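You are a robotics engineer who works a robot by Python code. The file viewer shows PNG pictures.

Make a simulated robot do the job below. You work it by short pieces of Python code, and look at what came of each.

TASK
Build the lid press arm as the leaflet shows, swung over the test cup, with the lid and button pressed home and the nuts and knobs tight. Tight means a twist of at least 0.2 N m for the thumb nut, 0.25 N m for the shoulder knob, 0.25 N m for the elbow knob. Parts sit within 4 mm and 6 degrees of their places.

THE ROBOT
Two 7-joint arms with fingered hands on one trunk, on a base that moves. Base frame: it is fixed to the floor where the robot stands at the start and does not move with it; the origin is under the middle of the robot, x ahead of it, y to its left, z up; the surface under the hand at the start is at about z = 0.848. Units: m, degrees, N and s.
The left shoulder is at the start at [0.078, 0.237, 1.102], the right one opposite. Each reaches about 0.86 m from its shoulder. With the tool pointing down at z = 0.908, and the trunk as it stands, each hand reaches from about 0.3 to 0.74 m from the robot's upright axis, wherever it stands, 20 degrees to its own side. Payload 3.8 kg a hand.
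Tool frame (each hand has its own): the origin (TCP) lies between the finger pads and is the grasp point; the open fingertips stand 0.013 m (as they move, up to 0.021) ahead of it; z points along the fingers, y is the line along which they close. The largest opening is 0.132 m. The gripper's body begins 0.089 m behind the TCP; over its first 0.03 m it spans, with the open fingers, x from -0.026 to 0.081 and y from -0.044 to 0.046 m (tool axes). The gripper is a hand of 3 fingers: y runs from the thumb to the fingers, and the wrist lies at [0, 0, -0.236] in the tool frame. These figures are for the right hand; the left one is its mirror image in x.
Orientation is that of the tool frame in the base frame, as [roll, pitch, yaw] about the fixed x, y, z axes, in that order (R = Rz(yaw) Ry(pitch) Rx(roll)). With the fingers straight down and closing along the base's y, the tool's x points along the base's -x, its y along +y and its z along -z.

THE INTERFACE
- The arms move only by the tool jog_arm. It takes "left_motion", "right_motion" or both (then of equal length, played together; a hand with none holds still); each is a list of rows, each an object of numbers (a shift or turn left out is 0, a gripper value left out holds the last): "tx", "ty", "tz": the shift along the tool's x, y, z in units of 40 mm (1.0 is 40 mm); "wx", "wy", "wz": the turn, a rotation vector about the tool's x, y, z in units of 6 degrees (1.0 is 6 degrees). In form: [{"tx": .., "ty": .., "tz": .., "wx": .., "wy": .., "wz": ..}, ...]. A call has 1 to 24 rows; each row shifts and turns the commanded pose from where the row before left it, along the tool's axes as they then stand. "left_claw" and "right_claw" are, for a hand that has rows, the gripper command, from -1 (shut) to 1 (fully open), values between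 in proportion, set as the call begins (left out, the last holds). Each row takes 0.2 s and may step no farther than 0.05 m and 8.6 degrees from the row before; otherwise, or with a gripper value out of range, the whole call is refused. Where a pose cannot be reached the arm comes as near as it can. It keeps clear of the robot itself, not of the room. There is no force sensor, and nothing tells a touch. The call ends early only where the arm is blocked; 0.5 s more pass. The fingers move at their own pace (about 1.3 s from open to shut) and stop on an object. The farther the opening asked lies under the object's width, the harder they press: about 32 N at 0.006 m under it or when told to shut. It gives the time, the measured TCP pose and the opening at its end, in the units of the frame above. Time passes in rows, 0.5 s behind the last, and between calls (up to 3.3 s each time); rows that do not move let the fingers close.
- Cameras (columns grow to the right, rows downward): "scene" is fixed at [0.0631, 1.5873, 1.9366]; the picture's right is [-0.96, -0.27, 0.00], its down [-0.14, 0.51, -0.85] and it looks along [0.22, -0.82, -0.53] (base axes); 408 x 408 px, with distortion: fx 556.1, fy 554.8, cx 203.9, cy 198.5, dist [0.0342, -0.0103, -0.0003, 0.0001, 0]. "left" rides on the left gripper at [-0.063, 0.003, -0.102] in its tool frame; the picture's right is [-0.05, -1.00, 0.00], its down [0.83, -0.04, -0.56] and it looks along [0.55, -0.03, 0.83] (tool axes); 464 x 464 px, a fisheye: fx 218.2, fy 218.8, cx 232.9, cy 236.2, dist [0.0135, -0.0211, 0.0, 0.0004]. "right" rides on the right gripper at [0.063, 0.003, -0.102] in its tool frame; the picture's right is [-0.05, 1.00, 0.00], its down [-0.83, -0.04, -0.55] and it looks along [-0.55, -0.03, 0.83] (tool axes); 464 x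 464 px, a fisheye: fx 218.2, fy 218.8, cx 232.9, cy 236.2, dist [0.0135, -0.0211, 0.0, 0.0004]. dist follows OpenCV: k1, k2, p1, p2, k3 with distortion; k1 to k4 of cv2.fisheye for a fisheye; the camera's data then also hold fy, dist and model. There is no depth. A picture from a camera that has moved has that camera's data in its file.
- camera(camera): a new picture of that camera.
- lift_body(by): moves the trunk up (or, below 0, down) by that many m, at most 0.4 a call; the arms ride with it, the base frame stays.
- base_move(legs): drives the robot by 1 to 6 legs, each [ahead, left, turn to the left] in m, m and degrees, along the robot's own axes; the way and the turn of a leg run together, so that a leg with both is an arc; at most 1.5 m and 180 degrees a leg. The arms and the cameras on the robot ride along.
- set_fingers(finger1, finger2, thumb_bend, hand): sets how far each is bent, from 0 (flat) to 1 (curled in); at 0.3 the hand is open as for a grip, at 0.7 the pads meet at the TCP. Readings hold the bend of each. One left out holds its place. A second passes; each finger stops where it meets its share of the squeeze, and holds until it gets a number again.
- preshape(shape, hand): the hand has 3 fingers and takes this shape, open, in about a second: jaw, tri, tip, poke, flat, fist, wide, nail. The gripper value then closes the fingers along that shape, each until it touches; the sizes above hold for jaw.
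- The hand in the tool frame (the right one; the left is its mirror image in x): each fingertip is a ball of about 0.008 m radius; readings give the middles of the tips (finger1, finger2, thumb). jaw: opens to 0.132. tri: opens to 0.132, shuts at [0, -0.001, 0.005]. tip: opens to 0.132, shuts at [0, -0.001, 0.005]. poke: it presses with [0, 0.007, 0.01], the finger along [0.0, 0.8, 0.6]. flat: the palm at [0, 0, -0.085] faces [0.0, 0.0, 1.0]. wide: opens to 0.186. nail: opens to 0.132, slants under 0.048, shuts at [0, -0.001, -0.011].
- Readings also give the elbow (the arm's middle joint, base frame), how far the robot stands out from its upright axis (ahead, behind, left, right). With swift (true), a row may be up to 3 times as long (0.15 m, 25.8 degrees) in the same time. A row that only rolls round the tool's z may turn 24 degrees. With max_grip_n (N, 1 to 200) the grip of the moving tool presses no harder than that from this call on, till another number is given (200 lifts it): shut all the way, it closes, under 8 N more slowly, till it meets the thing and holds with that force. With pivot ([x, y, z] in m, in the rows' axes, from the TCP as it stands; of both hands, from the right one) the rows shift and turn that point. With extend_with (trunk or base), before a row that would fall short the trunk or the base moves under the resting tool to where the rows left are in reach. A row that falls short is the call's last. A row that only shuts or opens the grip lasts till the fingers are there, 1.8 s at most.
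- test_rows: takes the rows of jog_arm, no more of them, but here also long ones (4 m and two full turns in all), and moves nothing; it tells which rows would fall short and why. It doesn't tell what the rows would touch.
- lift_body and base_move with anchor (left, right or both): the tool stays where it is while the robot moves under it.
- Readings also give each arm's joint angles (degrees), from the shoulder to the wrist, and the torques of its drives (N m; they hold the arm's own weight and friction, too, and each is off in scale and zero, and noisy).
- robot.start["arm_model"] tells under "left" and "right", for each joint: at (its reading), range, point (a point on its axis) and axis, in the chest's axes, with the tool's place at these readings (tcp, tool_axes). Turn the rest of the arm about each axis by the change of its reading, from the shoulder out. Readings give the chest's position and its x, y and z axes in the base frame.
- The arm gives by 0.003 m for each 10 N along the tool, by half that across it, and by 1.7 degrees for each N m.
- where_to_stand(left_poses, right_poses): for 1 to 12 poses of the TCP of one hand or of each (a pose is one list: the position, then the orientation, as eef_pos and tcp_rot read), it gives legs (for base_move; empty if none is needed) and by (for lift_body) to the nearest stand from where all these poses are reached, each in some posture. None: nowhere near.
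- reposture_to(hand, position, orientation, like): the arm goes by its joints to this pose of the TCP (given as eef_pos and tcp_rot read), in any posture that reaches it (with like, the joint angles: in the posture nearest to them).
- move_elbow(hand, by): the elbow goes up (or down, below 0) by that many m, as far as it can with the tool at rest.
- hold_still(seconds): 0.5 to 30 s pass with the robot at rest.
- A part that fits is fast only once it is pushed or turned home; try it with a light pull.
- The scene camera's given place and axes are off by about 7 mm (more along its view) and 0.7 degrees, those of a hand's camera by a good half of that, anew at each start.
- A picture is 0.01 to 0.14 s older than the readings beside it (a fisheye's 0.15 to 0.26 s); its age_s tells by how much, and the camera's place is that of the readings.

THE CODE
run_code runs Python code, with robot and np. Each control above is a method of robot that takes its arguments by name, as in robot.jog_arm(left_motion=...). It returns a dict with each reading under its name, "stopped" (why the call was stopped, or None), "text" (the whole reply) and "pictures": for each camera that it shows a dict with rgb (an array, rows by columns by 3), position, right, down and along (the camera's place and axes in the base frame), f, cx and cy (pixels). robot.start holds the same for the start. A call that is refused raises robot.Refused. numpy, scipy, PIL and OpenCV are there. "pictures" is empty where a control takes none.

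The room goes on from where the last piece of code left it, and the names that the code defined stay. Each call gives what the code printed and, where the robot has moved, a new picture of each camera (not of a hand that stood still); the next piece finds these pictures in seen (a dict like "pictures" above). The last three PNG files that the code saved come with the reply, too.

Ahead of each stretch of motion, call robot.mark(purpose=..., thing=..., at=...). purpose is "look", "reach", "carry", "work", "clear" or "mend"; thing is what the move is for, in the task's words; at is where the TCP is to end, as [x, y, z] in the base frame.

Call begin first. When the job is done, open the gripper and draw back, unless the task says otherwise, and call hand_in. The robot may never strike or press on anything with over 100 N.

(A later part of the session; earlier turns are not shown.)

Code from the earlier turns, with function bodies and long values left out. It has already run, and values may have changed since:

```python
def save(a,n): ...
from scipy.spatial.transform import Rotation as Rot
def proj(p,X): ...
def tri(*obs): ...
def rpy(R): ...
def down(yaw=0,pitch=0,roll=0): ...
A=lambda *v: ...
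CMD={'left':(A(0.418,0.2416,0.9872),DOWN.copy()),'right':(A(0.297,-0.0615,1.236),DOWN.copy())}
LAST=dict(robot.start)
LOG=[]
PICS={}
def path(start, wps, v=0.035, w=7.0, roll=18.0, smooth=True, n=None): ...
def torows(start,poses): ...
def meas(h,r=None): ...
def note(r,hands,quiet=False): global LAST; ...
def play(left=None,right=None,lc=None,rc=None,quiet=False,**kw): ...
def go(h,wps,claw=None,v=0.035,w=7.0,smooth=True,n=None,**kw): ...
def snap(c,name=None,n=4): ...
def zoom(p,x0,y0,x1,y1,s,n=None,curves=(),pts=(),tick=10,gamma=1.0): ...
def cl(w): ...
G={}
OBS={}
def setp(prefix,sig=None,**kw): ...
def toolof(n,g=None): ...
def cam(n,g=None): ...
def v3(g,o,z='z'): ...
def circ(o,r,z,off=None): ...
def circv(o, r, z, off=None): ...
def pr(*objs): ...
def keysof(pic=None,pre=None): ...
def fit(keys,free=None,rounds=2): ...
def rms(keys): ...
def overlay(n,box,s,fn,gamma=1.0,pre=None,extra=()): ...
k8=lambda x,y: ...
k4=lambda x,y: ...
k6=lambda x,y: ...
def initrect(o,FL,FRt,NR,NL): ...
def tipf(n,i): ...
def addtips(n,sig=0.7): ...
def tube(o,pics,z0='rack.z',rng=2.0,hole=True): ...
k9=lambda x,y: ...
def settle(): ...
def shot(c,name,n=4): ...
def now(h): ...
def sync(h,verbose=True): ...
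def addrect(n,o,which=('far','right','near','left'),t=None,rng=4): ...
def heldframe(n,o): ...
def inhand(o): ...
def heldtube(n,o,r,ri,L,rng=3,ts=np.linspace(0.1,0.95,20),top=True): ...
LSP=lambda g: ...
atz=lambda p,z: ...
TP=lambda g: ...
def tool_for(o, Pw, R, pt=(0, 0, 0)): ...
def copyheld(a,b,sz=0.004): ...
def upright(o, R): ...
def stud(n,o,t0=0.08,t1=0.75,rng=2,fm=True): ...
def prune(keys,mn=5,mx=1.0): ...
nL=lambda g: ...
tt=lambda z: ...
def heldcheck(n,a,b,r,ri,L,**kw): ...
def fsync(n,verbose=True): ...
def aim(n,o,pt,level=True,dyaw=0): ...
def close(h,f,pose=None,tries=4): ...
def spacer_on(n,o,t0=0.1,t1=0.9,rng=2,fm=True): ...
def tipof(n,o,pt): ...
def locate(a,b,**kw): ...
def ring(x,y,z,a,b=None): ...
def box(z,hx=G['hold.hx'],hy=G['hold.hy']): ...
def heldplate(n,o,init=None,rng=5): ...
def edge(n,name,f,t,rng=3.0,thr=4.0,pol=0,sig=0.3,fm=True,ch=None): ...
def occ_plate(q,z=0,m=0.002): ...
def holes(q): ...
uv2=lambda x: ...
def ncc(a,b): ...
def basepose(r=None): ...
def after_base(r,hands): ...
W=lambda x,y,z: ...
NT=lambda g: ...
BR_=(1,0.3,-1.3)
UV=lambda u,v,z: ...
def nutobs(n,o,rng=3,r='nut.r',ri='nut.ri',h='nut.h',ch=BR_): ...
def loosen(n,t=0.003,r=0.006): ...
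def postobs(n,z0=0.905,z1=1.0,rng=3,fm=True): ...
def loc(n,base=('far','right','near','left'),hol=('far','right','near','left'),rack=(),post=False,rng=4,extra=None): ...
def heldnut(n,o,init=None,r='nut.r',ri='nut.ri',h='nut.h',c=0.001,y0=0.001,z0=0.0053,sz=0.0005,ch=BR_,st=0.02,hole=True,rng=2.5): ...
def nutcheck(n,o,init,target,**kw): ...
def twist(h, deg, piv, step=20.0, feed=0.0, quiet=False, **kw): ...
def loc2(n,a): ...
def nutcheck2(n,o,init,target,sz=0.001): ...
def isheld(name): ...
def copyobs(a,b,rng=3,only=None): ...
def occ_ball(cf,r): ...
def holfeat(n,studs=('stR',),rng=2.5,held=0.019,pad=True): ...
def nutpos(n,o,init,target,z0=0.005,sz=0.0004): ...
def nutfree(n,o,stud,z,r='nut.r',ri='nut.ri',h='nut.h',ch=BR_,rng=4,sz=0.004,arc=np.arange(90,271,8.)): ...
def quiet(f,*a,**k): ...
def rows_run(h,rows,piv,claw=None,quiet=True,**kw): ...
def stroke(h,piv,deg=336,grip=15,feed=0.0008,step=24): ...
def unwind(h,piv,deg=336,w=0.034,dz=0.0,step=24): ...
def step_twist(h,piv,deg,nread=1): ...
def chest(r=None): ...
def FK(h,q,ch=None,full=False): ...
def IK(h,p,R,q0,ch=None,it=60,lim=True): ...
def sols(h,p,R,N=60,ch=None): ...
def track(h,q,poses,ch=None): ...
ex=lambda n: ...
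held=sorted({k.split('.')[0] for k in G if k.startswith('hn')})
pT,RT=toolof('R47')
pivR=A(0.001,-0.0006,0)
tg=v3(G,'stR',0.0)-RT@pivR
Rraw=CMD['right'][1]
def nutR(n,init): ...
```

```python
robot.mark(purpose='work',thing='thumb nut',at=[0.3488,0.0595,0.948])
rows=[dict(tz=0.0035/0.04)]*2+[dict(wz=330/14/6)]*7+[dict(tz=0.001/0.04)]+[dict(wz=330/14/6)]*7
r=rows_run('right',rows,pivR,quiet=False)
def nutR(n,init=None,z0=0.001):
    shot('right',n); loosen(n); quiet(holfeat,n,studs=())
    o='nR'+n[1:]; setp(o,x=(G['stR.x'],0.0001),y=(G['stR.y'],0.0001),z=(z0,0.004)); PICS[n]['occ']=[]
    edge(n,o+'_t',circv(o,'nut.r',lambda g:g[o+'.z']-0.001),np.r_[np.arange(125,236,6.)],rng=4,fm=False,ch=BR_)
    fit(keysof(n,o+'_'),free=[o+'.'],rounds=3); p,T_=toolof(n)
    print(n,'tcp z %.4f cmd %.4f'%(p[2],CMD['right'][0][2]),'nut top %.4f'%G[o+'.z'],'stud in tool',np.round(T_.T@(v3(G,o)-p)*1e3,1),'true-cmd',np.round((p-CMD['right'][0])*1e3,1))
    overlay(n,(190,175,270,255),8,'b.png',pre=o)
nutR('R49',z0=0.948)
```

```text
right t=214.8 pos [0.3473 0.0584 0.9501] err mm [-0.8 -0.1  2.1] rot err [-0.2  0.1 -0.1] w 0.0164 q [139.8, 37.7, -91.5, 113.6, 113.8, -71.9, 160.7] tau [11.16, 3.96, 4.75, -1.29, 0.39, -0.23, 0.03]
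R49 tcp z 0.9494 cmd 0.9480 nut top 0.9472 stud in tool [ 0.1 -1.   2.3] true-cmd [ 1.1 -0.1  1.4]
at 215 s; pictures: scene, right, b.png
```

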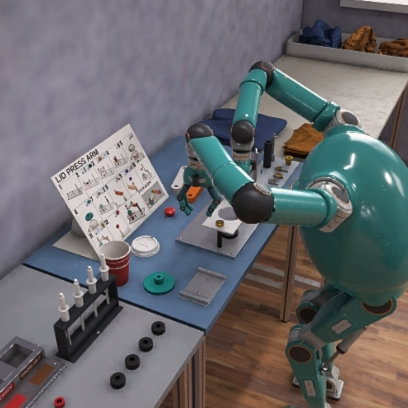

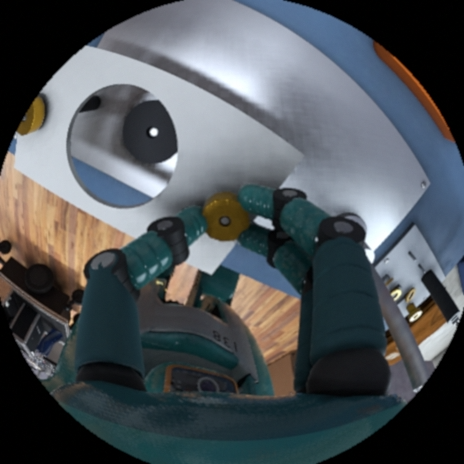

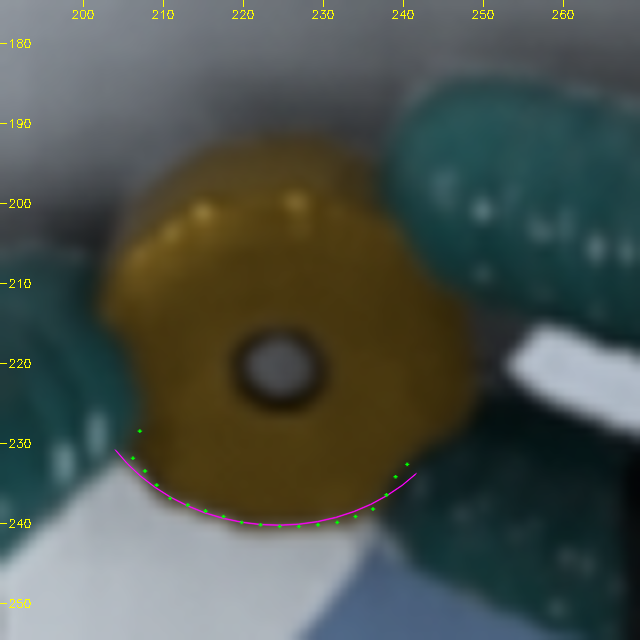

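```python
last=None
for r_,c_,_ in LOG:
    if 140<r_['time_s']<204 and 'left_joint angles' in r_:
        s='t=%.1f q7 %.0f tau %s w %.4f z %.4f cmd %.4f'%(r_['time_s'],r_['left_joint angles'][6],r_['left_joint torques'][4:],r_['left_width'],r_['left_eef_pos'][2],c_['left'][0][2])
        print(s,[n for n in PICS if PICS[n].get('cam')=='left' and np.allclose(PICS[n]['tcp'][0],r_['left_eef_pos'],atol=1e-6)])
```

```text
t=140.5 q7 164 tau [-0.01, -0.16, -0.05] w 0.0366 z 0.9572 cmd 0.9570 ['L37']
t=141.2 q7 165 tau [-0.1, -0.05, 0.06] w 0.0366 z 0.9499 cmd 0.9514 []
t=142.7 q7 165 tau [-0.01, -0.04, -0.05] w 0.0186 z 0.9497 cmd 0.9514 []
t=143.2 q7 165 tau [-0.07, 0.07, 0.05] w 0.0181 z 0.9497 cmd 0.9514 ['L38']
t=145.6 q7 3 tau [0.1, -0.33, -0.02] w 0.0181 z 0.9496 cmd 0.9504 ['L39']
t=146.1 q7 3 tau [0.29, -0.2, 0.04] w 0.0182 z 0.9496 cmd 0.9504 ['L39']
t=148.6 q7 -163 tau [0.05, -0.15, 0.0] w 0.0182 z 0.9489 cmd 0.9494 []
t=149.7 q7 -163 tau [0.03, -0.08, -0.02] w 0.0337 z 0.9486 cmd 0.9494 []
t=153.0 q7 165 tau [0.02, -0.01, 0.03] w 0.0345 z 0.9490 cmd 0.9494 []
t=153.5 q7 165 tau [0.0, -0.06, -0.07] w 0.0345 z 0.9491 cmd 0.9494 ['L40']
t=158.3 q7 -162 tau [0.15, -0.13, -0.1] w 0.0172 z 0.9471 cmd 0.9484 []
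t=162.8 q7 165 tau [-0.05, -0.12, -0.02] w 0.0319 z 0.9477 cmd 0.9484 []
t=167.5 q7 -162 tau [0.07, -0.14, -0.05] w 0.0169 z 0.9466 cmd 0.9476 []
t=172.0 q7 166 tau [-0.07, -0.06, 0.04] w 0.0332 z 0.9469 cmd 0.9476 []
t=176.3 q7 -163 tau [-0.31, -0.18, -0.02] w 0.0174 z 0.9461 cmd 0.9468 []
t=180.8 q7 166 tau [-0.1, -0.07, 0.04] w 0.0333 z 0.9462 cmd 0.9468 []
t=181.3 q7 166 tau [-0.05, -0.03, -0.05] w 0.0332 z 0.9463 cmd 0.9468 ['L41']
t=185.4 q7 -163 tau [2.66, -2.22, -0.15] w 0.0162 z 0.9477 cmd 0.9468 []
t=189.9 q7 166 tau [0.01, 0.01, 0.07] w 0.0333 z 0.9466 cmd 0.9468 []
t=194.1 q7 -162 tau [-5.1, -1.54, -0.22] w 0.0058 z 0.9487 cmd 0.9468 ['L43a']
t=196.3 q7 -162 tau [-0.07, -0.08, -0.06] w 0.0404 z 0.9464 cmd 0.9468 []
t=196.8 q7 -162 tau [-0.07, -0.15, 0.0] w 0.0411 z 0.9464 cmd 0.9468 ['L43']
t=199.1 q7 -91 tau [-0.02, -0.12, 0.02] w 0.0346 z 0.9462 cmd 0.9458 []
t=200.2 q7 -91 tau [-0.62, -0.03, 0.02] w 0.0188 z 0.9463 cmd 0.9458 []
t=200.8 q7 -91 tau [-0.63, 0.1, 0.03] w 0.0182 z 0.9446 cmd 0.9458 ['L44']
t=201.3 q7 -98 tau [-0.72, 0.33, -0.31] w 0.0179 z 0.9445 cmd 0.9458 ['L45']
t=201.8 q7 -98 tau [-0.77, 0.39, -0.2] w 0.0179 z 0.9445 cmd 0.9458 ['L45']
t=202.3 q7 -104 tau [-0.78, 0.41, -0.43] w 0.0179 z 0.9445 cmd 0.9458 []
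t=202.8 q7 -104 tau [-0.82, 0.36, -0.44] w 0.0179 z 0.9445 cmd 0.9458 ['L46']
t=203.3 q7 -104 tau [-0.75, 0.37, -0.36] w 0.0179 z 0.9445 cmd 0.9458 ['L46']
at 215 s; pictures: none, as the robot has not moved
```

```python
pivR=A(0.0005,-0.0008,0)
for i in range(2):
    r=unwind('right',pivR,330); print('unwound q7',r['right_joint angles'][6],'w',r['right_width'],np.round((meas('right')[0]-CMD['right'][0])*1e3,1))
    r=stroke('right',pivR,330,grip=12,feed=0.0005)
    if abs(r['right_joint torques'][6])>0.13 or max(np.abs(r['right_joint torques'][4:6]))>0.9: break
nutR('R50',z0=0.946)
```

```text
unwound q7 -162.1 w 0.0346 [-1.5 -0.3 -0. ]
stroke t=224.4 tau [-0.08, 0.49, 0.0] w 0.0187 err [-1.7 -0.1  0.3] rot [-0.3  0.2  0. ] q7 160.9 cmd z 0.9475
unwound q7 -162.0 w 0.0354 [-1.   0.8  1.3]
stroke t=233.4 tau [-0.66, -0.12, 0.05] w 0.0205 err [-2.   0.3  0.1] rot [-0.1  0.2 -0.2] q7 161.5 cmd z 0.9470
R50 tcp z 0.9466 cmd 0.9470 nut top 0.9454 stud in tool [ 1.3 -0.6  1.3] true-cmd [-0.2 -0.4 -0.4]
at 234 s; pictures: scene, right, b.png
```

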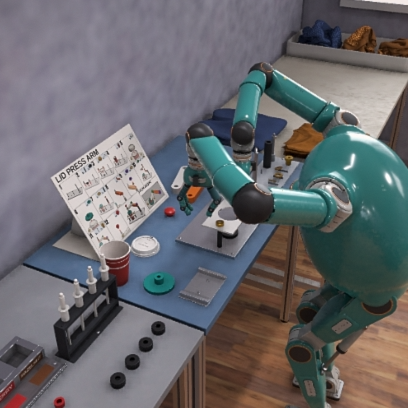

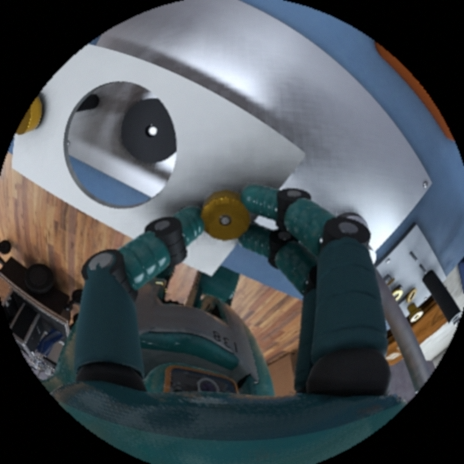

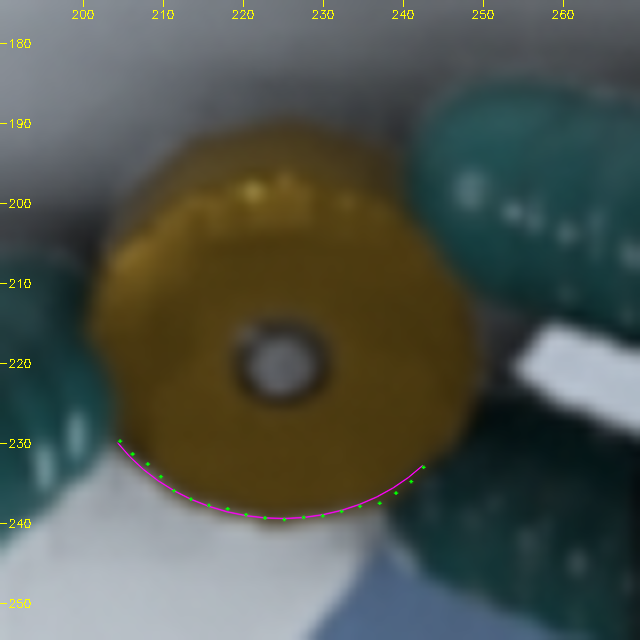

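```python
pivR=A(0.0008,-0.0008,0)
def chunk(h,piv,deg,pre=[],claw=None,**kw):
    N=int(np.ceil(abs(deg)/23.9)); r=rows_run(h,pre+[dict(wz=deg/N/6)]*N,piv,claw,**kw); e=(meas(h)[0]-CMD[h][0])*1e3
    print('chunk',deg,'t=%.1f'%r['time_s'],'tau',r[h+'_joint torques'][4:],'w',r[h+'_width'],'err',np.round(e,1),'rot',np.round(np.degrees(Rot.from_matrix(meas(h)[1]@CMD[h][1].T).as_rotvec()),1),'q7',r[h+'_joint angles'][6]); return r
r=unwind('right',pivR,330,dz=0.0005)
for i,d_ in enumerate((190,70,70)):
    r=chunk('right',pivR,d_,pre=[dict(tz=0.0)]*2 if i==0 else [],claw=-1 if i==0 else None,**(dict(max_grip_n=15) if i==0 else {}))
    if abs(r['right_joint torques'][6])>0.12 or max(np.abs(r['right_joint torques'][4:6]))>1.2: break
nutR('R51',z0=0.9445)
```

```text
chunk 190 t=241.5 tau [0.94, 0.56, -0.04] w 0.0176 err [ 1.2 -1.7 -1.4] rot [-0.2 -0.1 -0.3] q7 25.7
chunk 70 t=242.6 tau [-0.03, 0.69, 0.02] w 0.0164 err [-1.  -1.8  0.2] rot [-0.6  0.2 -0.1] q7 93.7
chunk 70 t=244.2 tau [-0.08, 0.0, -0.06] w 0.0146 err [-2.3  0.2  0.2] rot [-0.1 -0.   0.1] q7 161.6
R51 tcp z 0.9465 cmd 0.9465 nut top 0.9445 stud in tool [ 1.1 -0.7  2. ] true-cmd [-0.1 -0.2  0. ]
at 245 s; pictures: scene, right, b.png
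```

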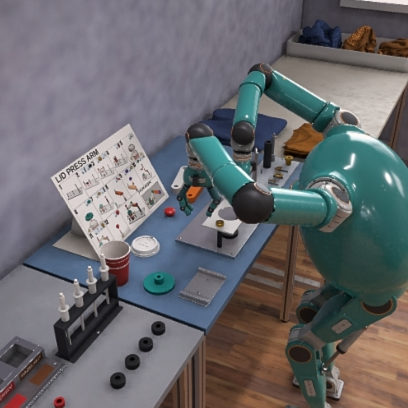

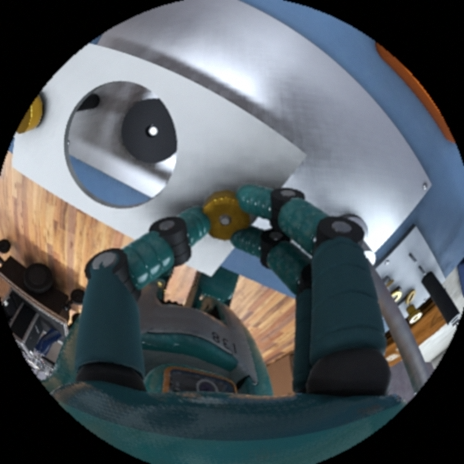

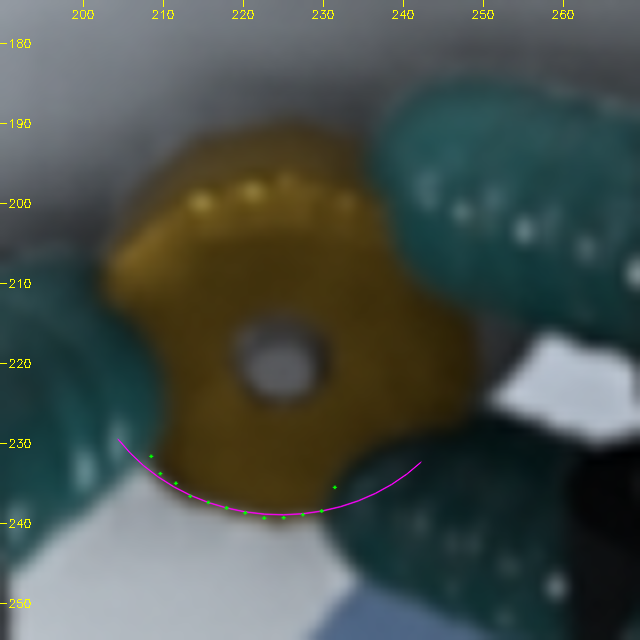

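```python
r=unwind('right',pivR,264,dz=0.0008); print(r['right_joint angles'][6],r['right_eef_pos'])
for i in range(6):
    r=chunk('right',pivR,40 if i else 23,pre=[dict(tz=0.0)]*3 if i==0 else [],claw=-1 if i==0 else None,**(dict(max_grip_n=28) if i==0 else {}))
    if abs(r['right_joint torques'][6])>0.13 or max(np.abs(r['right_joint torques'][4:6]))>1.4: break
nutR('R52',z0=0.9443); print(LAST['right_joint torques'],LAST['right_fingertips'])
```

```text
-96.7 [0.3456, 0.0591, 0.9471]
chunk 23 t=250.3 tau [0.1, -0.16, -0.05] w 0.0176 err [-1.9 -0.8  1.2] rot [0.1 0.4 0. ] q7 -73.6
chunk 40 t=251.2 tau [0.58, -0.27, -0.04] w 0.0168 err [-0.4  0.1  0.6] rot [-0.1  0.1  0. ] q7 -34.1
chunk 40 t=252.2 tau [1.29, -0.2, 0.03] w 0.0174 err [0.7 0.1 1.1] rot [0.1 0.  0. ] q7 5.0
chunk 40 t=253.0 tau [1.58, 0.06, 0.01] w 0.0174 err [ 0.1 -0.7  0.7] rot [-0.3 -0.   0.1] q7 44.2
R52 tcp z 0.9462 cmd 0.9457 nut top 0.9451 stud in tool [ 1.3 -2.8  1.1] true-cmd [1.8 1.3 0.5]
[13.19, 3.48, 7.25, -0.05, 1.41, 0.13, -0.01] [[0.0121, 0.0127, 0.0049], [-0.0115, 0.0086, 0.0056], [0.0006, -0.0189, 0.0025]]
at 254 s; pictures: scene, right, b.png
```

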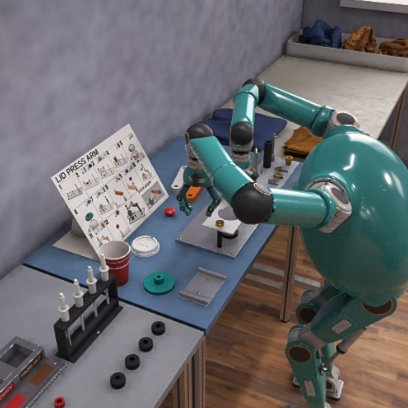

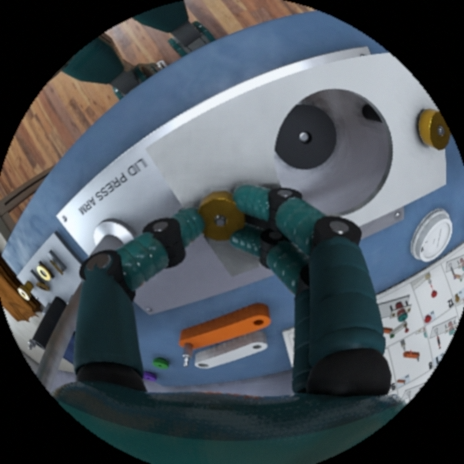

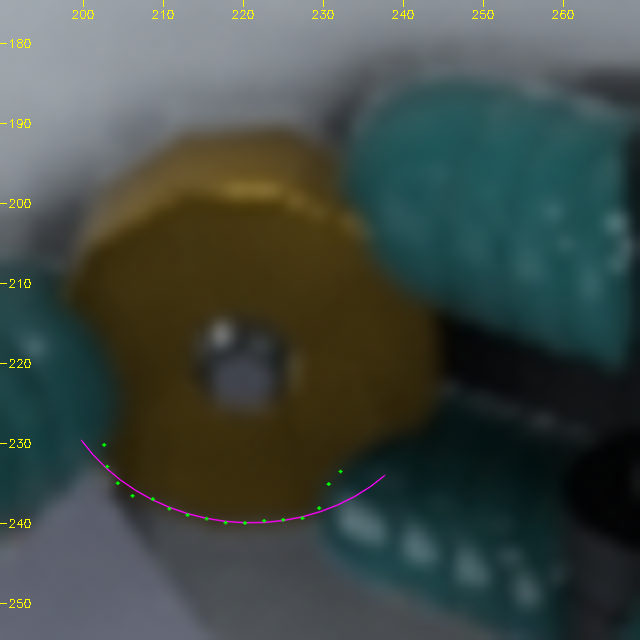

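```python
for i in range(3):
    r=chunk('right',pivR,40)
    if abs(r['right_joint torques'][6])>0.13 or max(np.abs(r['right_joint torques'][4:6]))>2.2: break
nutR('R53',z0=0.9443); print(LAST['right_joint torques'],LAST['right_fingertips'])
```

```text
chunk 40 t=254.4 tau [0.97, 0.55, 0.01] w 0.0164 err [ 0.2 -2.1  0.2] rot [-0.3  0.1  0.1] q7 82.9
chunk 40 t=255.3 tau [0.68, 0.84, 0.1] w 0.0163 err [-1.8 -0.5 -0. ] rot [-0.4  0.2  0.1] q7 121.8
chunk 40 t=256.2 tau [0.27, 0.59, 0.18] w 0.0163 err [-1.3 -1.5  0.5] rot [-0.7  0.2  0.2] q7 160.4
R53 tcp z 0.9459 cmd 0.9457 nut top 0.9439 stud in tool [ 1.1 -2.4  2. ] true-cmd [ 0.7 -1.7  0.2]
[13.18, 5.16, 7.18, -2.44, 0.35, 0.51, 0.2] [[0.012, 0.0112, 0.0039], [-0.0121, 0.0067, 0.0046], [-0.0001, -0.0169, 0.0017]]
at 257 s; pictures: scene, right, b.png
```

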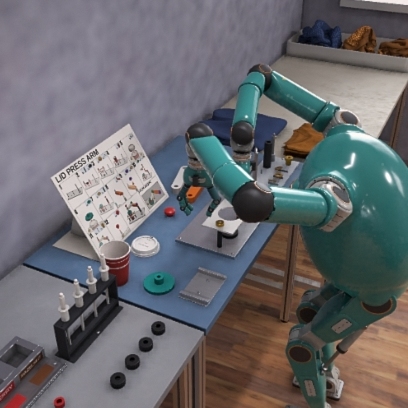

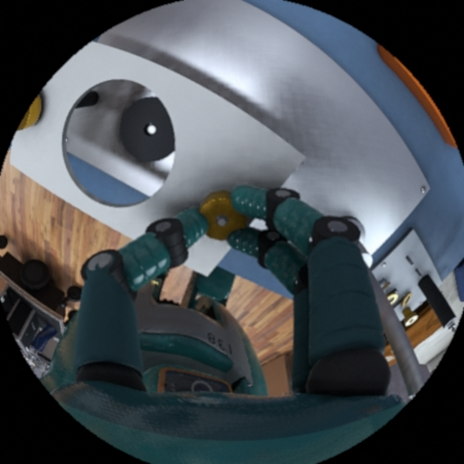

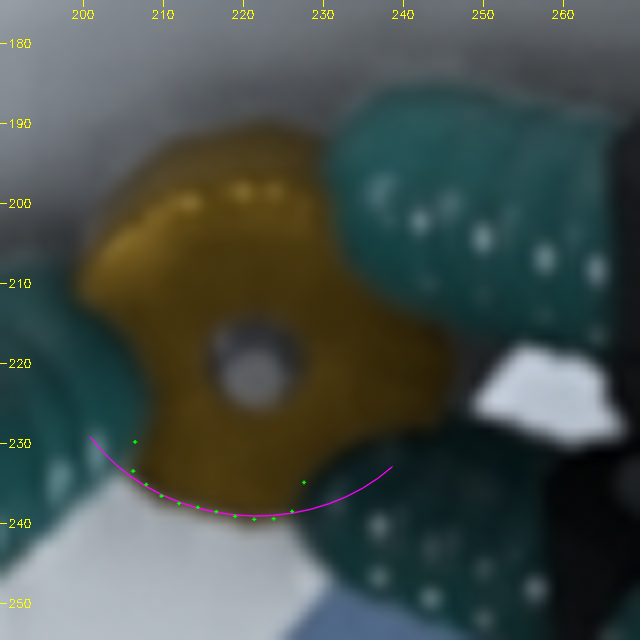

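```python
pivR=A(0.0011,-0.0012,0)
r=unwind('right',pivR,72,dz=0.0002); print(r['right_joint angles'][6],r['right_eef_pos'],r['right_joint torques'][4:])
r=chunk('right',pivR,8,pre=[dict(tz=0.0)]*4,claw=-1,max_grip_n=32)
for i in range(5):
    if abs(r['right_joint torques'][6])>0.33 or max(np.abs(r['right_joint torques'][4:6]))>2.2: break
    r=chunk('right',pivR,12)
nutR('R54',z0=0.9443); print(LAST['right_joint torques'],LAST['right_fingertips'])
```

```text
90.9 [0.3495, 0.0583, 0.9464] [0.01, 0.01, 0.02]
chunk 8 t=261.2 tau [-0.17, 0.16, 0.15] w 0.0136 err [-2.  -0.1  1.4] rot [-0.2  0.   0.5] q7 98.6
chunk 12 t=261.8 tau [-0.1, 0.19, 0.3] w 0.0136 err [-1.9  0.2  1.5] rot [-0.3 -0.   0.3] q7 110.5
chunk 12 t=262.3 tau [-0.02, 0.01, 0.38] w 0.0136 err [-1.7  0.4  1.4] rot [-0.2 -0.   0.8] q7 121.8
R54 tcp z 0.9458 cmd 0.9455 nut top 0.9449 stud in tool [ 0.6 -0.6  0.9] true-cmd [-0.1  0.1  0.3]
[13.5, 5.43, 6.89, -2.72, -0.07, -0.16, 0.31] [[0.0124, 0.0108, 0.004], [-0.0112, 0.0096, 0.0036], [0.0002, -0.015, 0.003]]
at 263 s; pictures: scene, right, b.png
```

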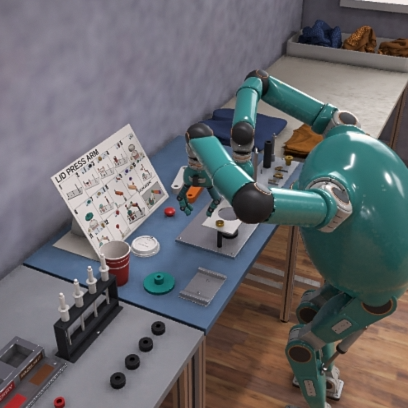

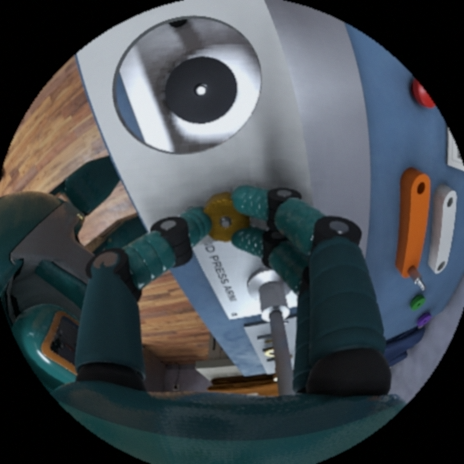

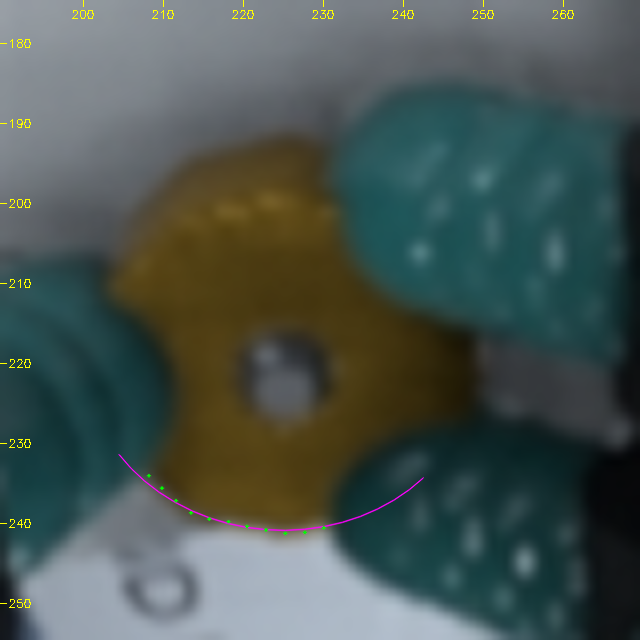

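```python
fsync('R54')
p0,R0=CMD['right']; SLV=v3(G,'sleeve')
PR=[(p0,R0)]*2+path((p0,R0),[(p0+A(0,0,0.045),R0,0.025),(A(0.355,0.02,1.085),down(-108)),(A(0.345,-0.09,1.11),down(-105)),(A(0.33,-0.22,1.085),down(-103)),(atz(SLV,1.01),down(-101.4))],v=0.04)
r=robot.test_rows(right_motion=torows(CMD['right'],PR)); print(len(PR),r['text'])
if 'short' not in r['text']:
    robot.mark(purpose='clear',thing='thumb nut',at=[0.3216,-0.3538,1.01])
    r=play(right=PR,rc=cl(0.048))
    robot.mark(purpose='reach',thing='cup',at=[0.61,0.41,1.05])
    q1,e=IK('left',A(0.615,0.415,1.045),down(-50),[118,78,-76,66,-80,104,-120]); print(q1.round(0),e)
    q0=np.array(LAST['left_joint angles'])
    for s in np.linspace(0,1,9):
        P,M,pts,_=FK('left',q0+(q1-q0)*s,None,True); print('  ',uv2(P).round(3),'tilt %.0f'%np.degrees(np.arccos(-M[2,2])))
```

```text
sync R54 true-cmd [-0.14  0.1   0.29] [-0.2   0.43  0.9 ]
18 every row is in reach
right fingertips at the last pose, as now bent (base frame): [[0.335, -0.344, 1.007], [0.328, -0.367, 1.007], [0.306, -0.351, 1.008]]
right t=267.7 pos [ 0.3195 -0.3554  1.0112] err mm [-2.1 -1.6  1.2] rot err [-0.1  0.1 -0. ] w 0.0494 q [114.8, 113.6, -72.2, 126.2, 114.1, -95.9, 47.3] tau [5.35, 2.16, 5.94, -2.12, -0.03, -0.15, 0.0]
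[ 118.   77.  -76.   63.  -80.  105. -122.] 5.837845884002015e-07
   [0.352 0.376 1.039] tilt 0
   [0.365 0.449 1.062] tilt 5
   [0.368 0.513 1.068] tilt 8
   [0.373 0.559 1.054] tilt 10
   [0.39  0.58  1.028] tilt 13
   [0.419 0.577 1.002] tilt 15
   [0.455 0.559 0.99 ] tilt 14
   [0.492 0.539 1.003] tilt 9
   [0.521 0.528 1.045] tilt 0
at 268 s; pictures: scene, right
```

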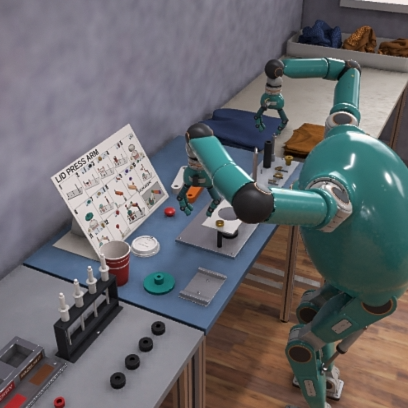

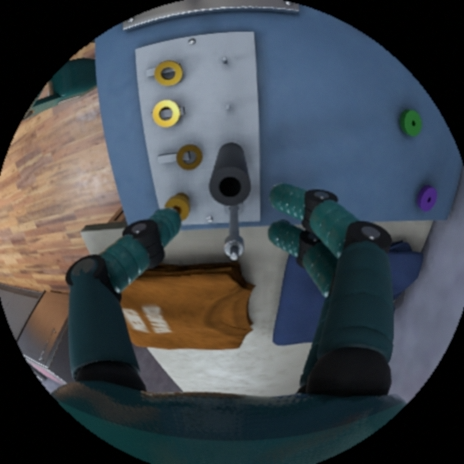

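```python
shot('right','R55')
tgt=A(0.615,0.415,1.06); q1,e=IK('left',tgt,down(-50),[114,78,-70,66,-82,106,-120]); print(q1.round(0),e)
r=robot.reposture_to(hand='left',position=[float(x) for x in tgt],orientation=[float(x) for x in rpy(down(-50))],like=[float(x) for x in q1])
CMD['left']=(tgt,down(-50)); note(r,['left','right']); print(r['stopped'])
shot('left','L55'); zoom(PICS['L55'],0,0,464,464,2,'l.png',tick=20)
```

```text
[ 117.   76.  -70.   61.  -83.  109. -122.] 7.200315398337349e-06
left t=273.9 pos [0.6147 0.4144 1.0601] err mm [-0.3 -0.6  0.1] rot err [-0.2  0.1  0.2] w 0.0421 q [114.6, 75.2, -66.9, 60.4, -85.0, 109.3, -122.0] tau [14.74, 3.96, 4.9, 0.35, 0.04, -0.15, 0.02]
right t=273.9 pos [ 0.3199 -0.3549  1.0111] err mm [-1.7 -1.1  1.1] rot err [-0.2  0.   0. ] w 0.0494 q [114.5, 113.3, -73.1, 126.4, 113.6, -95.2, 47.4] tau [5.48, 1.82, 5.89, -2.17, 0.06, -0.16, -0.02]
None
at 274 s; pictures: scene, left, l.png
```

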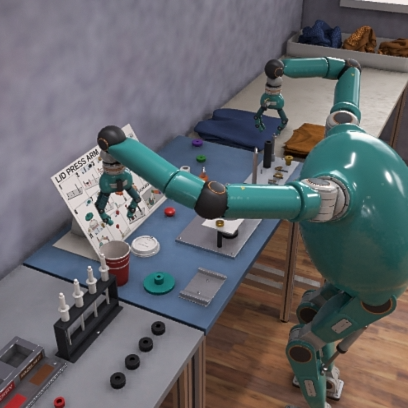

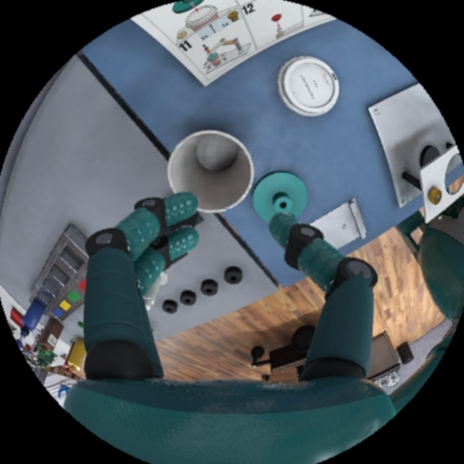

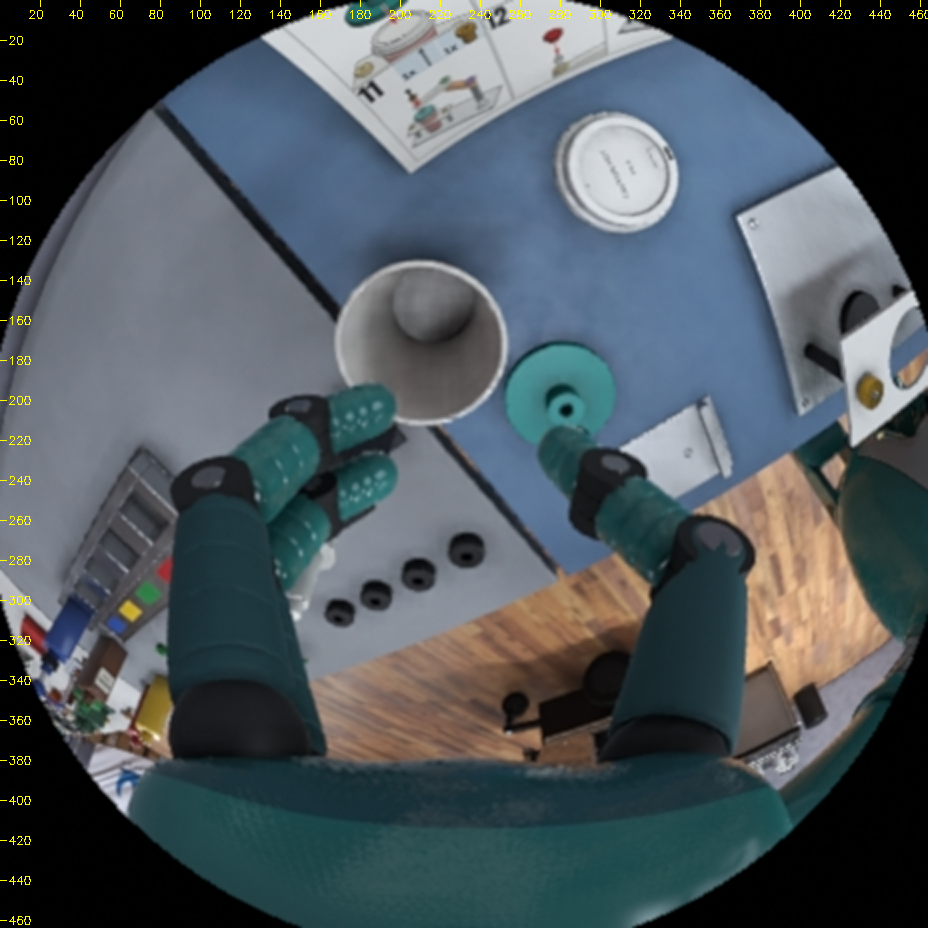

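```python
PICS['L55']['occ']=[]; loosen('L55',0.002,0.005)
addrect('L55','base',('far','left'),t=np.linspace(0.01,0.99,60),rng=3); addrect('L55','holS',('far','left'),rng=3)
ks=keysof('L55'); fit(ks,free=['pL55.'],rounds=2); prune(ks); rms(keysof('L55')); pr('pL55')
print([k for k in OBS if k[1].startswith(('cup','plat'))])
setp('cup',x=(0.6345,0.005),y=(0.434,0.005),z=(0.953,0.004),r=(0.0448,0.001),rb=(0.0314,0.001),rt=(0.0434,0.001))
edge('L55','cup_t',circv('cup','cup.r',lambda g:g['cup.z']-0.0012),np.arange(0,360,6.),rng=4,pol=0)
ks=[k for k in OBS if k[1].startswith('cup')]; fit(ks,free=['cup.'],rounds=3); rms(ks); pr('cup')
overlay('L55',(150,40,464,240),3.2,'a.png')
a=zoom(PICS['L55'],270,48,348,124,6,tick=10,gamma=2); b_=zoom(PICS['L47'],70,95,148,171,6,gamma=2); c_=zoom(PICS['L46'],25,175,103,251,6,gamma=2); s_=snap('scene','S55',6); d_=zoom(s_,125,225,164,263,12,gamma=2)
save(np.vstack([np.hstack([a,b_]),np.hstack([c_,d_])]),'b.png')
```

```text
L55/base_far 17 0.12; L55/base_left 60 0.21; L55/holS_far 16 0.24; L55/holS_left 34 0.51
pL55 tx=1.4(0.7) ty=-0.8(0.6) tz=-0.3(0.5) rx=-1.3(1.3) ry=-1.4(1.4) rz=-4.2(2.1)
[('L0', 'plat_o'), ('L0', 'plat_b'), ('L0', 'plat_h'), ('L7', 'plat_o'), ('L7', 'plat_b'), ('L7', 'plat_h'), ('L24', 'plat_o'), ('L24', 'plat_b'), ('L24', 'plat_h'), ('L16', 'plat_b'), ('L16', 'plat_h'), ('L24', 'cup_r'), ('S0', 'cup_r'), ('L1', 'cup_s1'), ('L1', 'cup_s-1'), ('L1', 'cup_b'), ('L2b', 'cup_s1'), ('L2b', 'cup_s-1'), ('L2b', 'cup_b'), ('L7', 'cup_s1'), ('L7', 'cup_b'), ('S0', 'cup_s1'), ('S0', 'cup_b')]
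L24/cup_r 45 1.02; S0/cup_r 19 0.74; L1/cup_s1 20 0.53; L1/cup_s-1 12 0.12; L1/cup_b 13 0.09; L2b/cup_s1 9 0.19; L2b/cup_s-1 20 0.39; L2b/cup_b 13 0.17; L7/cup_s1 19 0.87; L7/cup_b 13 0.15; S0/cup_s1 20 0.14; S0/cup_b 8 1.33; L55/cup_t 48 1.15
cup x=634.4(0.1) y=433.9(0.1) z=950.5(0.3) r=44.7(0.1) rb=31.3(0.1) rt=43.3(0.1)
at 274 s; pictures: a.png, b.png
```

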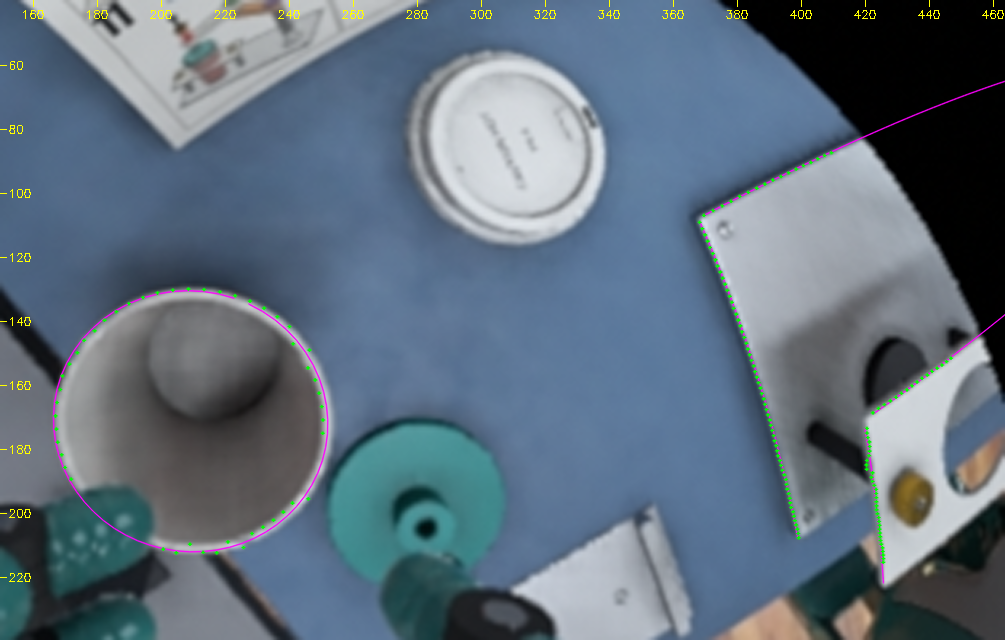

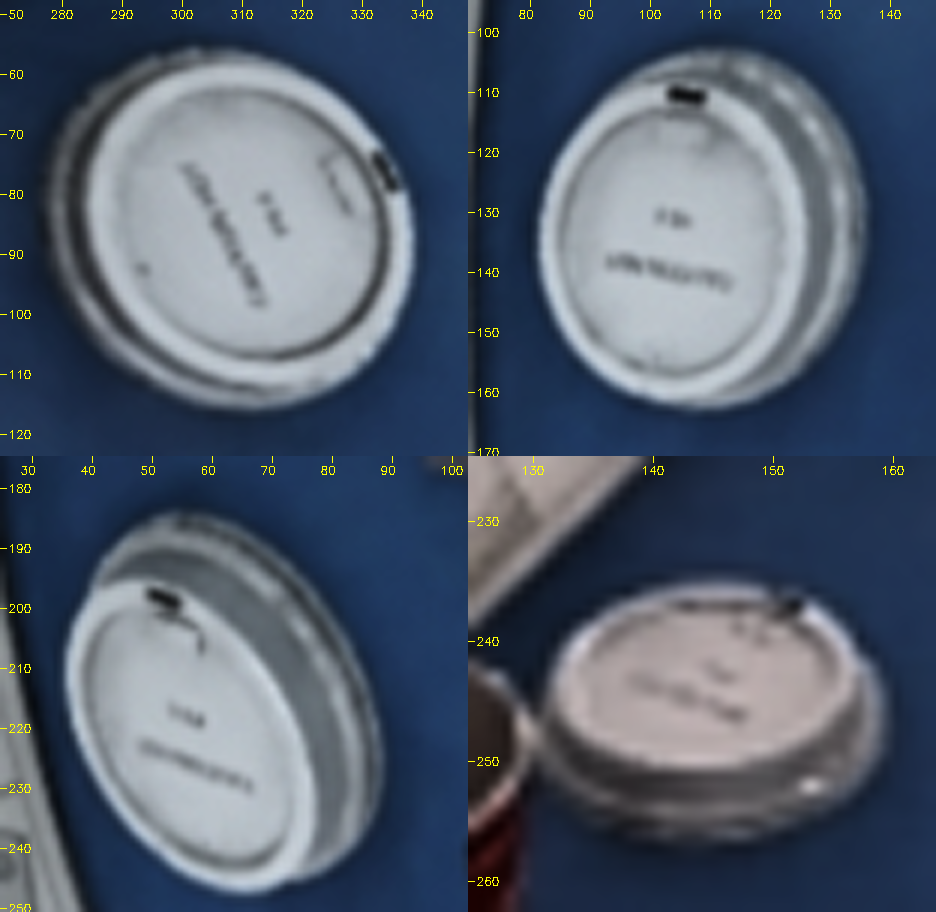

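```python
D={}
for r_,c_,_ in LOG:
    for h in ('left','right'):
        if h+'_fingertips' in r_ and r_.get(h+'_shape')=='jaw':
            t=np.array(r_[h+'_fingertips']); D.setdefault(round((t[:2,1].mean()-t[2,1])/0.008)*8,[]).append(np.r_[t[:,2],r_[h+'_width']])
for k in sorted(D): print(k,len(D[k]),np.round(np.mean(D[k],0)*1e3,1))
setp('lid',x=(0.607,0.005),y=(0.265,0.005),z=(0.860,0.004),rt=(0.039,0.003),r=(0.047,0.003),z0=(0.841,0.002),ri=(0.034,0.003))
for n in ('L55','L47','L46'):
    print(n,proj(cam(n),v3(G,'lid')[None]))
X,e=tri((cam('L55'),(310,83.5)),(cam('L47'),(103.7,134.5)),(cam('L46'),(56.5,221.5))); print(X,e)
setp('lid',x=(X[0],0.005),y=(X[1],0.005),z=(X[2],0.004))
for n in ('L55','L47','L46'):
    PICS[n]['occ']=[]
    edge(n,'lid_t',circv('lid','lid.rt','lid.z'),np.arange(130,231,7.),rng=3,fm=False,thr=15)
    edge(n,'lid_n',circv('lid','lid.rt','lid.z'),np.arange(-60,61,7.),rng=2,fm=False,thr=8)
    edge(n,'lid_b',circv('lid','lid.r','lid.z0'),np.arange(-85,86,7.),rng=2.5,fm=False,thr=15)
ks=[k for k in OBS if k[1].startswith('lid')]; fit(ks,free=['lid.'],rounds=4); rms(ks); pr('lid')
a=overlay('L55',(270,48,348,124),6,None,gamma=2,pre='lid'); b_=overlay('L47',(70,95,148,171),6,None,gamma=2,pre='lid'); c_=overlay('L46',(25,175,103,251),6,None,gamma=2,pre='lid',extra=[circv('lid','lid.r',z_)(G,cam('L46')['position'],np.arange(-90,91,10.)) for z_ in (0.848,)])
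save(np.hstack([a,b_,c_]),'b.png')
```

```text
8 1 [ 1.1 -4.1  3.4  5.8]
24 37 [4.9 4.6 3.7 7.5]
32 126 [ 5.1  4.6  3.9 17.3]
40 2 [ 5.6  5.7  5.  18.4]
48 17 [ 5.2  5.3  4.  32.5]
56 46 [ 4.9  5.   3.9 41. ]
64 38 [ 4.9  5.4  4.1 45.9]
80 1 [ 4.7  4.8  4.2 60.8]
88 4 [ 5.3  5.6  4.  72.8]
96 2 [ 5.7  5.8  4.3 81. ]
104 2 [ 5.9  5.8  3.9 84.2]
120 8 [ 5.1  5.9  3.8 97.6]
128 1 [  5.6   5.3   4.2 110.9]
152 29 [  4.7   5.1   4.6 131.7]
L55 [[314.1217  86.4482]]
L47 [[103.0614 134.2969]]
L46 [[ 56.112  223.3129]]
[0.6118 0.2656 0.8534] [0.0014 0.0015 0.0007]
L55/lid_t 15 1.07; L55/lid_n 18 0.33; L55/lid_b 24 0.77; L47/lid_t 15 0.46; L47/lid_n 17 0.49; L47/lid_b 25 0.71; L46/lid_t 15 0.30; L46/lid_n 18 0.54; L46/lid_b 24 0.38
lid x=609.8(0.1) y=264.8(0.1) z=859.3(0.1) rt=40.4(0.1) r=46.3(0.1) z0=839.1(0.3) ri=34.0(0.0)
at 274 s; pictures: b.png
```

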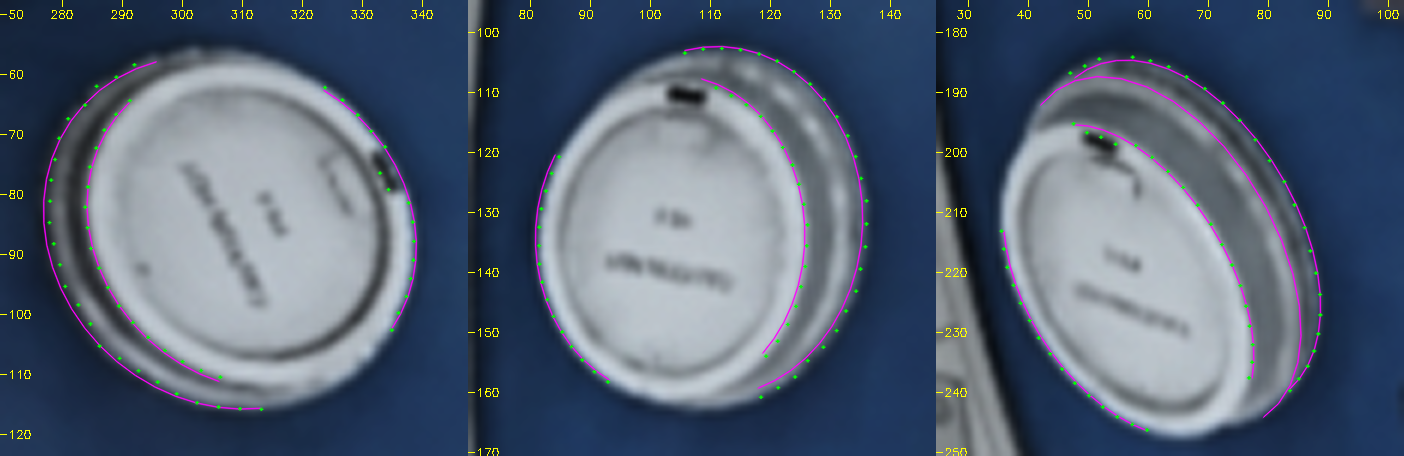

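```python
fsync('L55')
Rg=down(-50); pc=v3(G,'cup',0.938)-Rg@A(0,0.001,0)
robot.mark(purpose='reach',thing='cup',at=[float(x) for x in pc])
r=go('left',[(atz(pc,1.005),Rg,0.016),(pc,Rg,0.02)],claw=cl(0.122))
shot('left','L56'); p_=cam('L56')
PICS['L56']['occ']=[]
zoom(PICS['L56'],0,0,464,464,1.6,'l.png',curves=[proj(p_,circ('cup','cup.r','cup.z')(G,None,np.arange(0,361,5.)))],tick=20)
```

```text
sync L55 true-cmd [ 2.52  0.41 -0.32] [-0.39  0.09 -0.17]
left t=276.7 pos [0.6291 0.4333 0.9376] err mm [-4.6  0.  -0.4] rot err [-0.2  0.1  0.2] w 0.1227 q [100.5, 75.6, -67.5, 63.2, -85.3, 95.1, -123.6] tau [14.71, 6.01, 4.98, -0.39, -0.04, -0.21, -0.04]
at 277 s; pictures: scene, left, l.png
```

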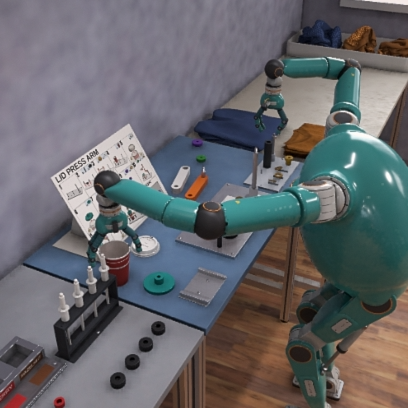

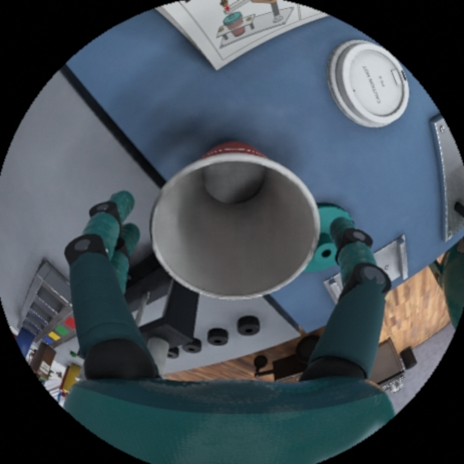

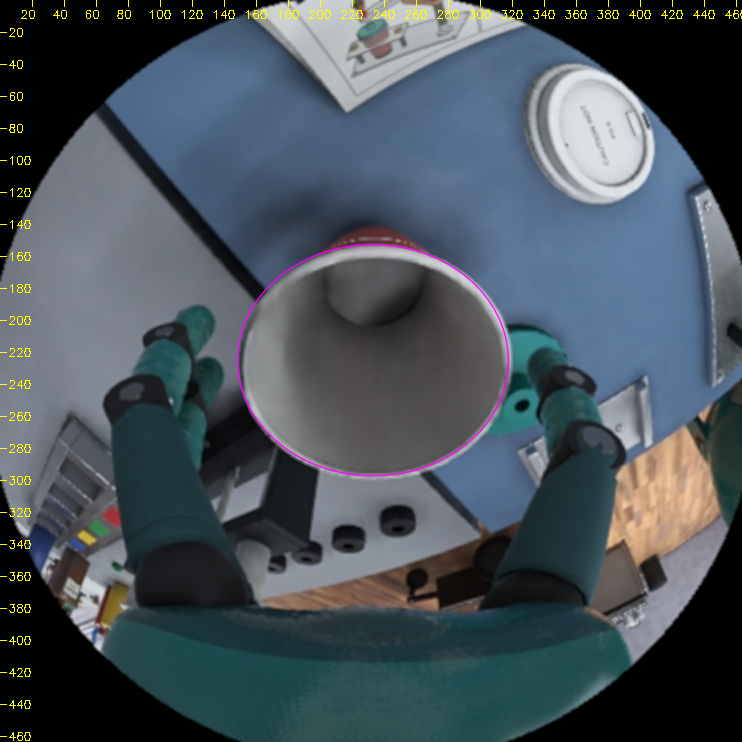

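```python
r=close('left',8)
PIN=A(0.3638,0.1347,0)
Rh=down(-80); p0,R0=CMD['left']
wps=[(p0+A(-0.005,-0.005,0.04),R0,0.02),(A(0.55,0.36,1.055),down(-58)),(A(0.41,0.19,1.068),down(-76)),(atz(PIN-Rh@A(0,0.001,0),1.05),Rh,0.025)]
PL=path(CMD['left'],wps,v=0.04); r=robot.test_rows(left_motion=torows(CMD['left'],PL)); print(len(PL),r['text'])
if 'short' not in r['text'] and 0.06<LAST['left_width']<0.095:
    robot.mark(purpose='carry',thing='cup',at=[0.3638,0.1347,0.96])
    r=play(left=PL); shot('left','L57'); zoom(PICS['L57'],0,0,464,464,2,'l.png',tick=20)
```

```text
left t=281.8 pos [0.6292 0.4334 0.9379] err mm [-4.5  0.1 -0.1] rot err [-0.3  0.   0.2] w 0.0688 q [100.6, 75.6, -67.5, 63.2, -85.3, 95.1, -123.6] tau [14.72, 6.28, 4.77, 0.5, 0.03, -0.05, 0.04]
tips [[-0.012, 0.041, 0.0056], [0.0121, 0.0399, 0.005], [-0.0001, -0.0451, 0.0057]]
15 every row is in reach
left fingertips at the last pose, as now bent (base frame): [[0.403, 0.129, 1.045], [0.398, 0.153, 1.045], [0.316, 0.126, 1.045]]
left t=285.3 pos [0.3599 0.1347 1.0504] err mm [-2.9  0.2  0.4] rot err [-0.1  0.2 -0.1] w 0.0679 q [123.1, 66.4, -59.7, 124.5, -60.7, 100.1, -74.3] tau [11.89, 1.86, 4.54, -2.07, -0.06, -0.26, 0.04]
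at 286 s; pictures: scene, left, l.png
```

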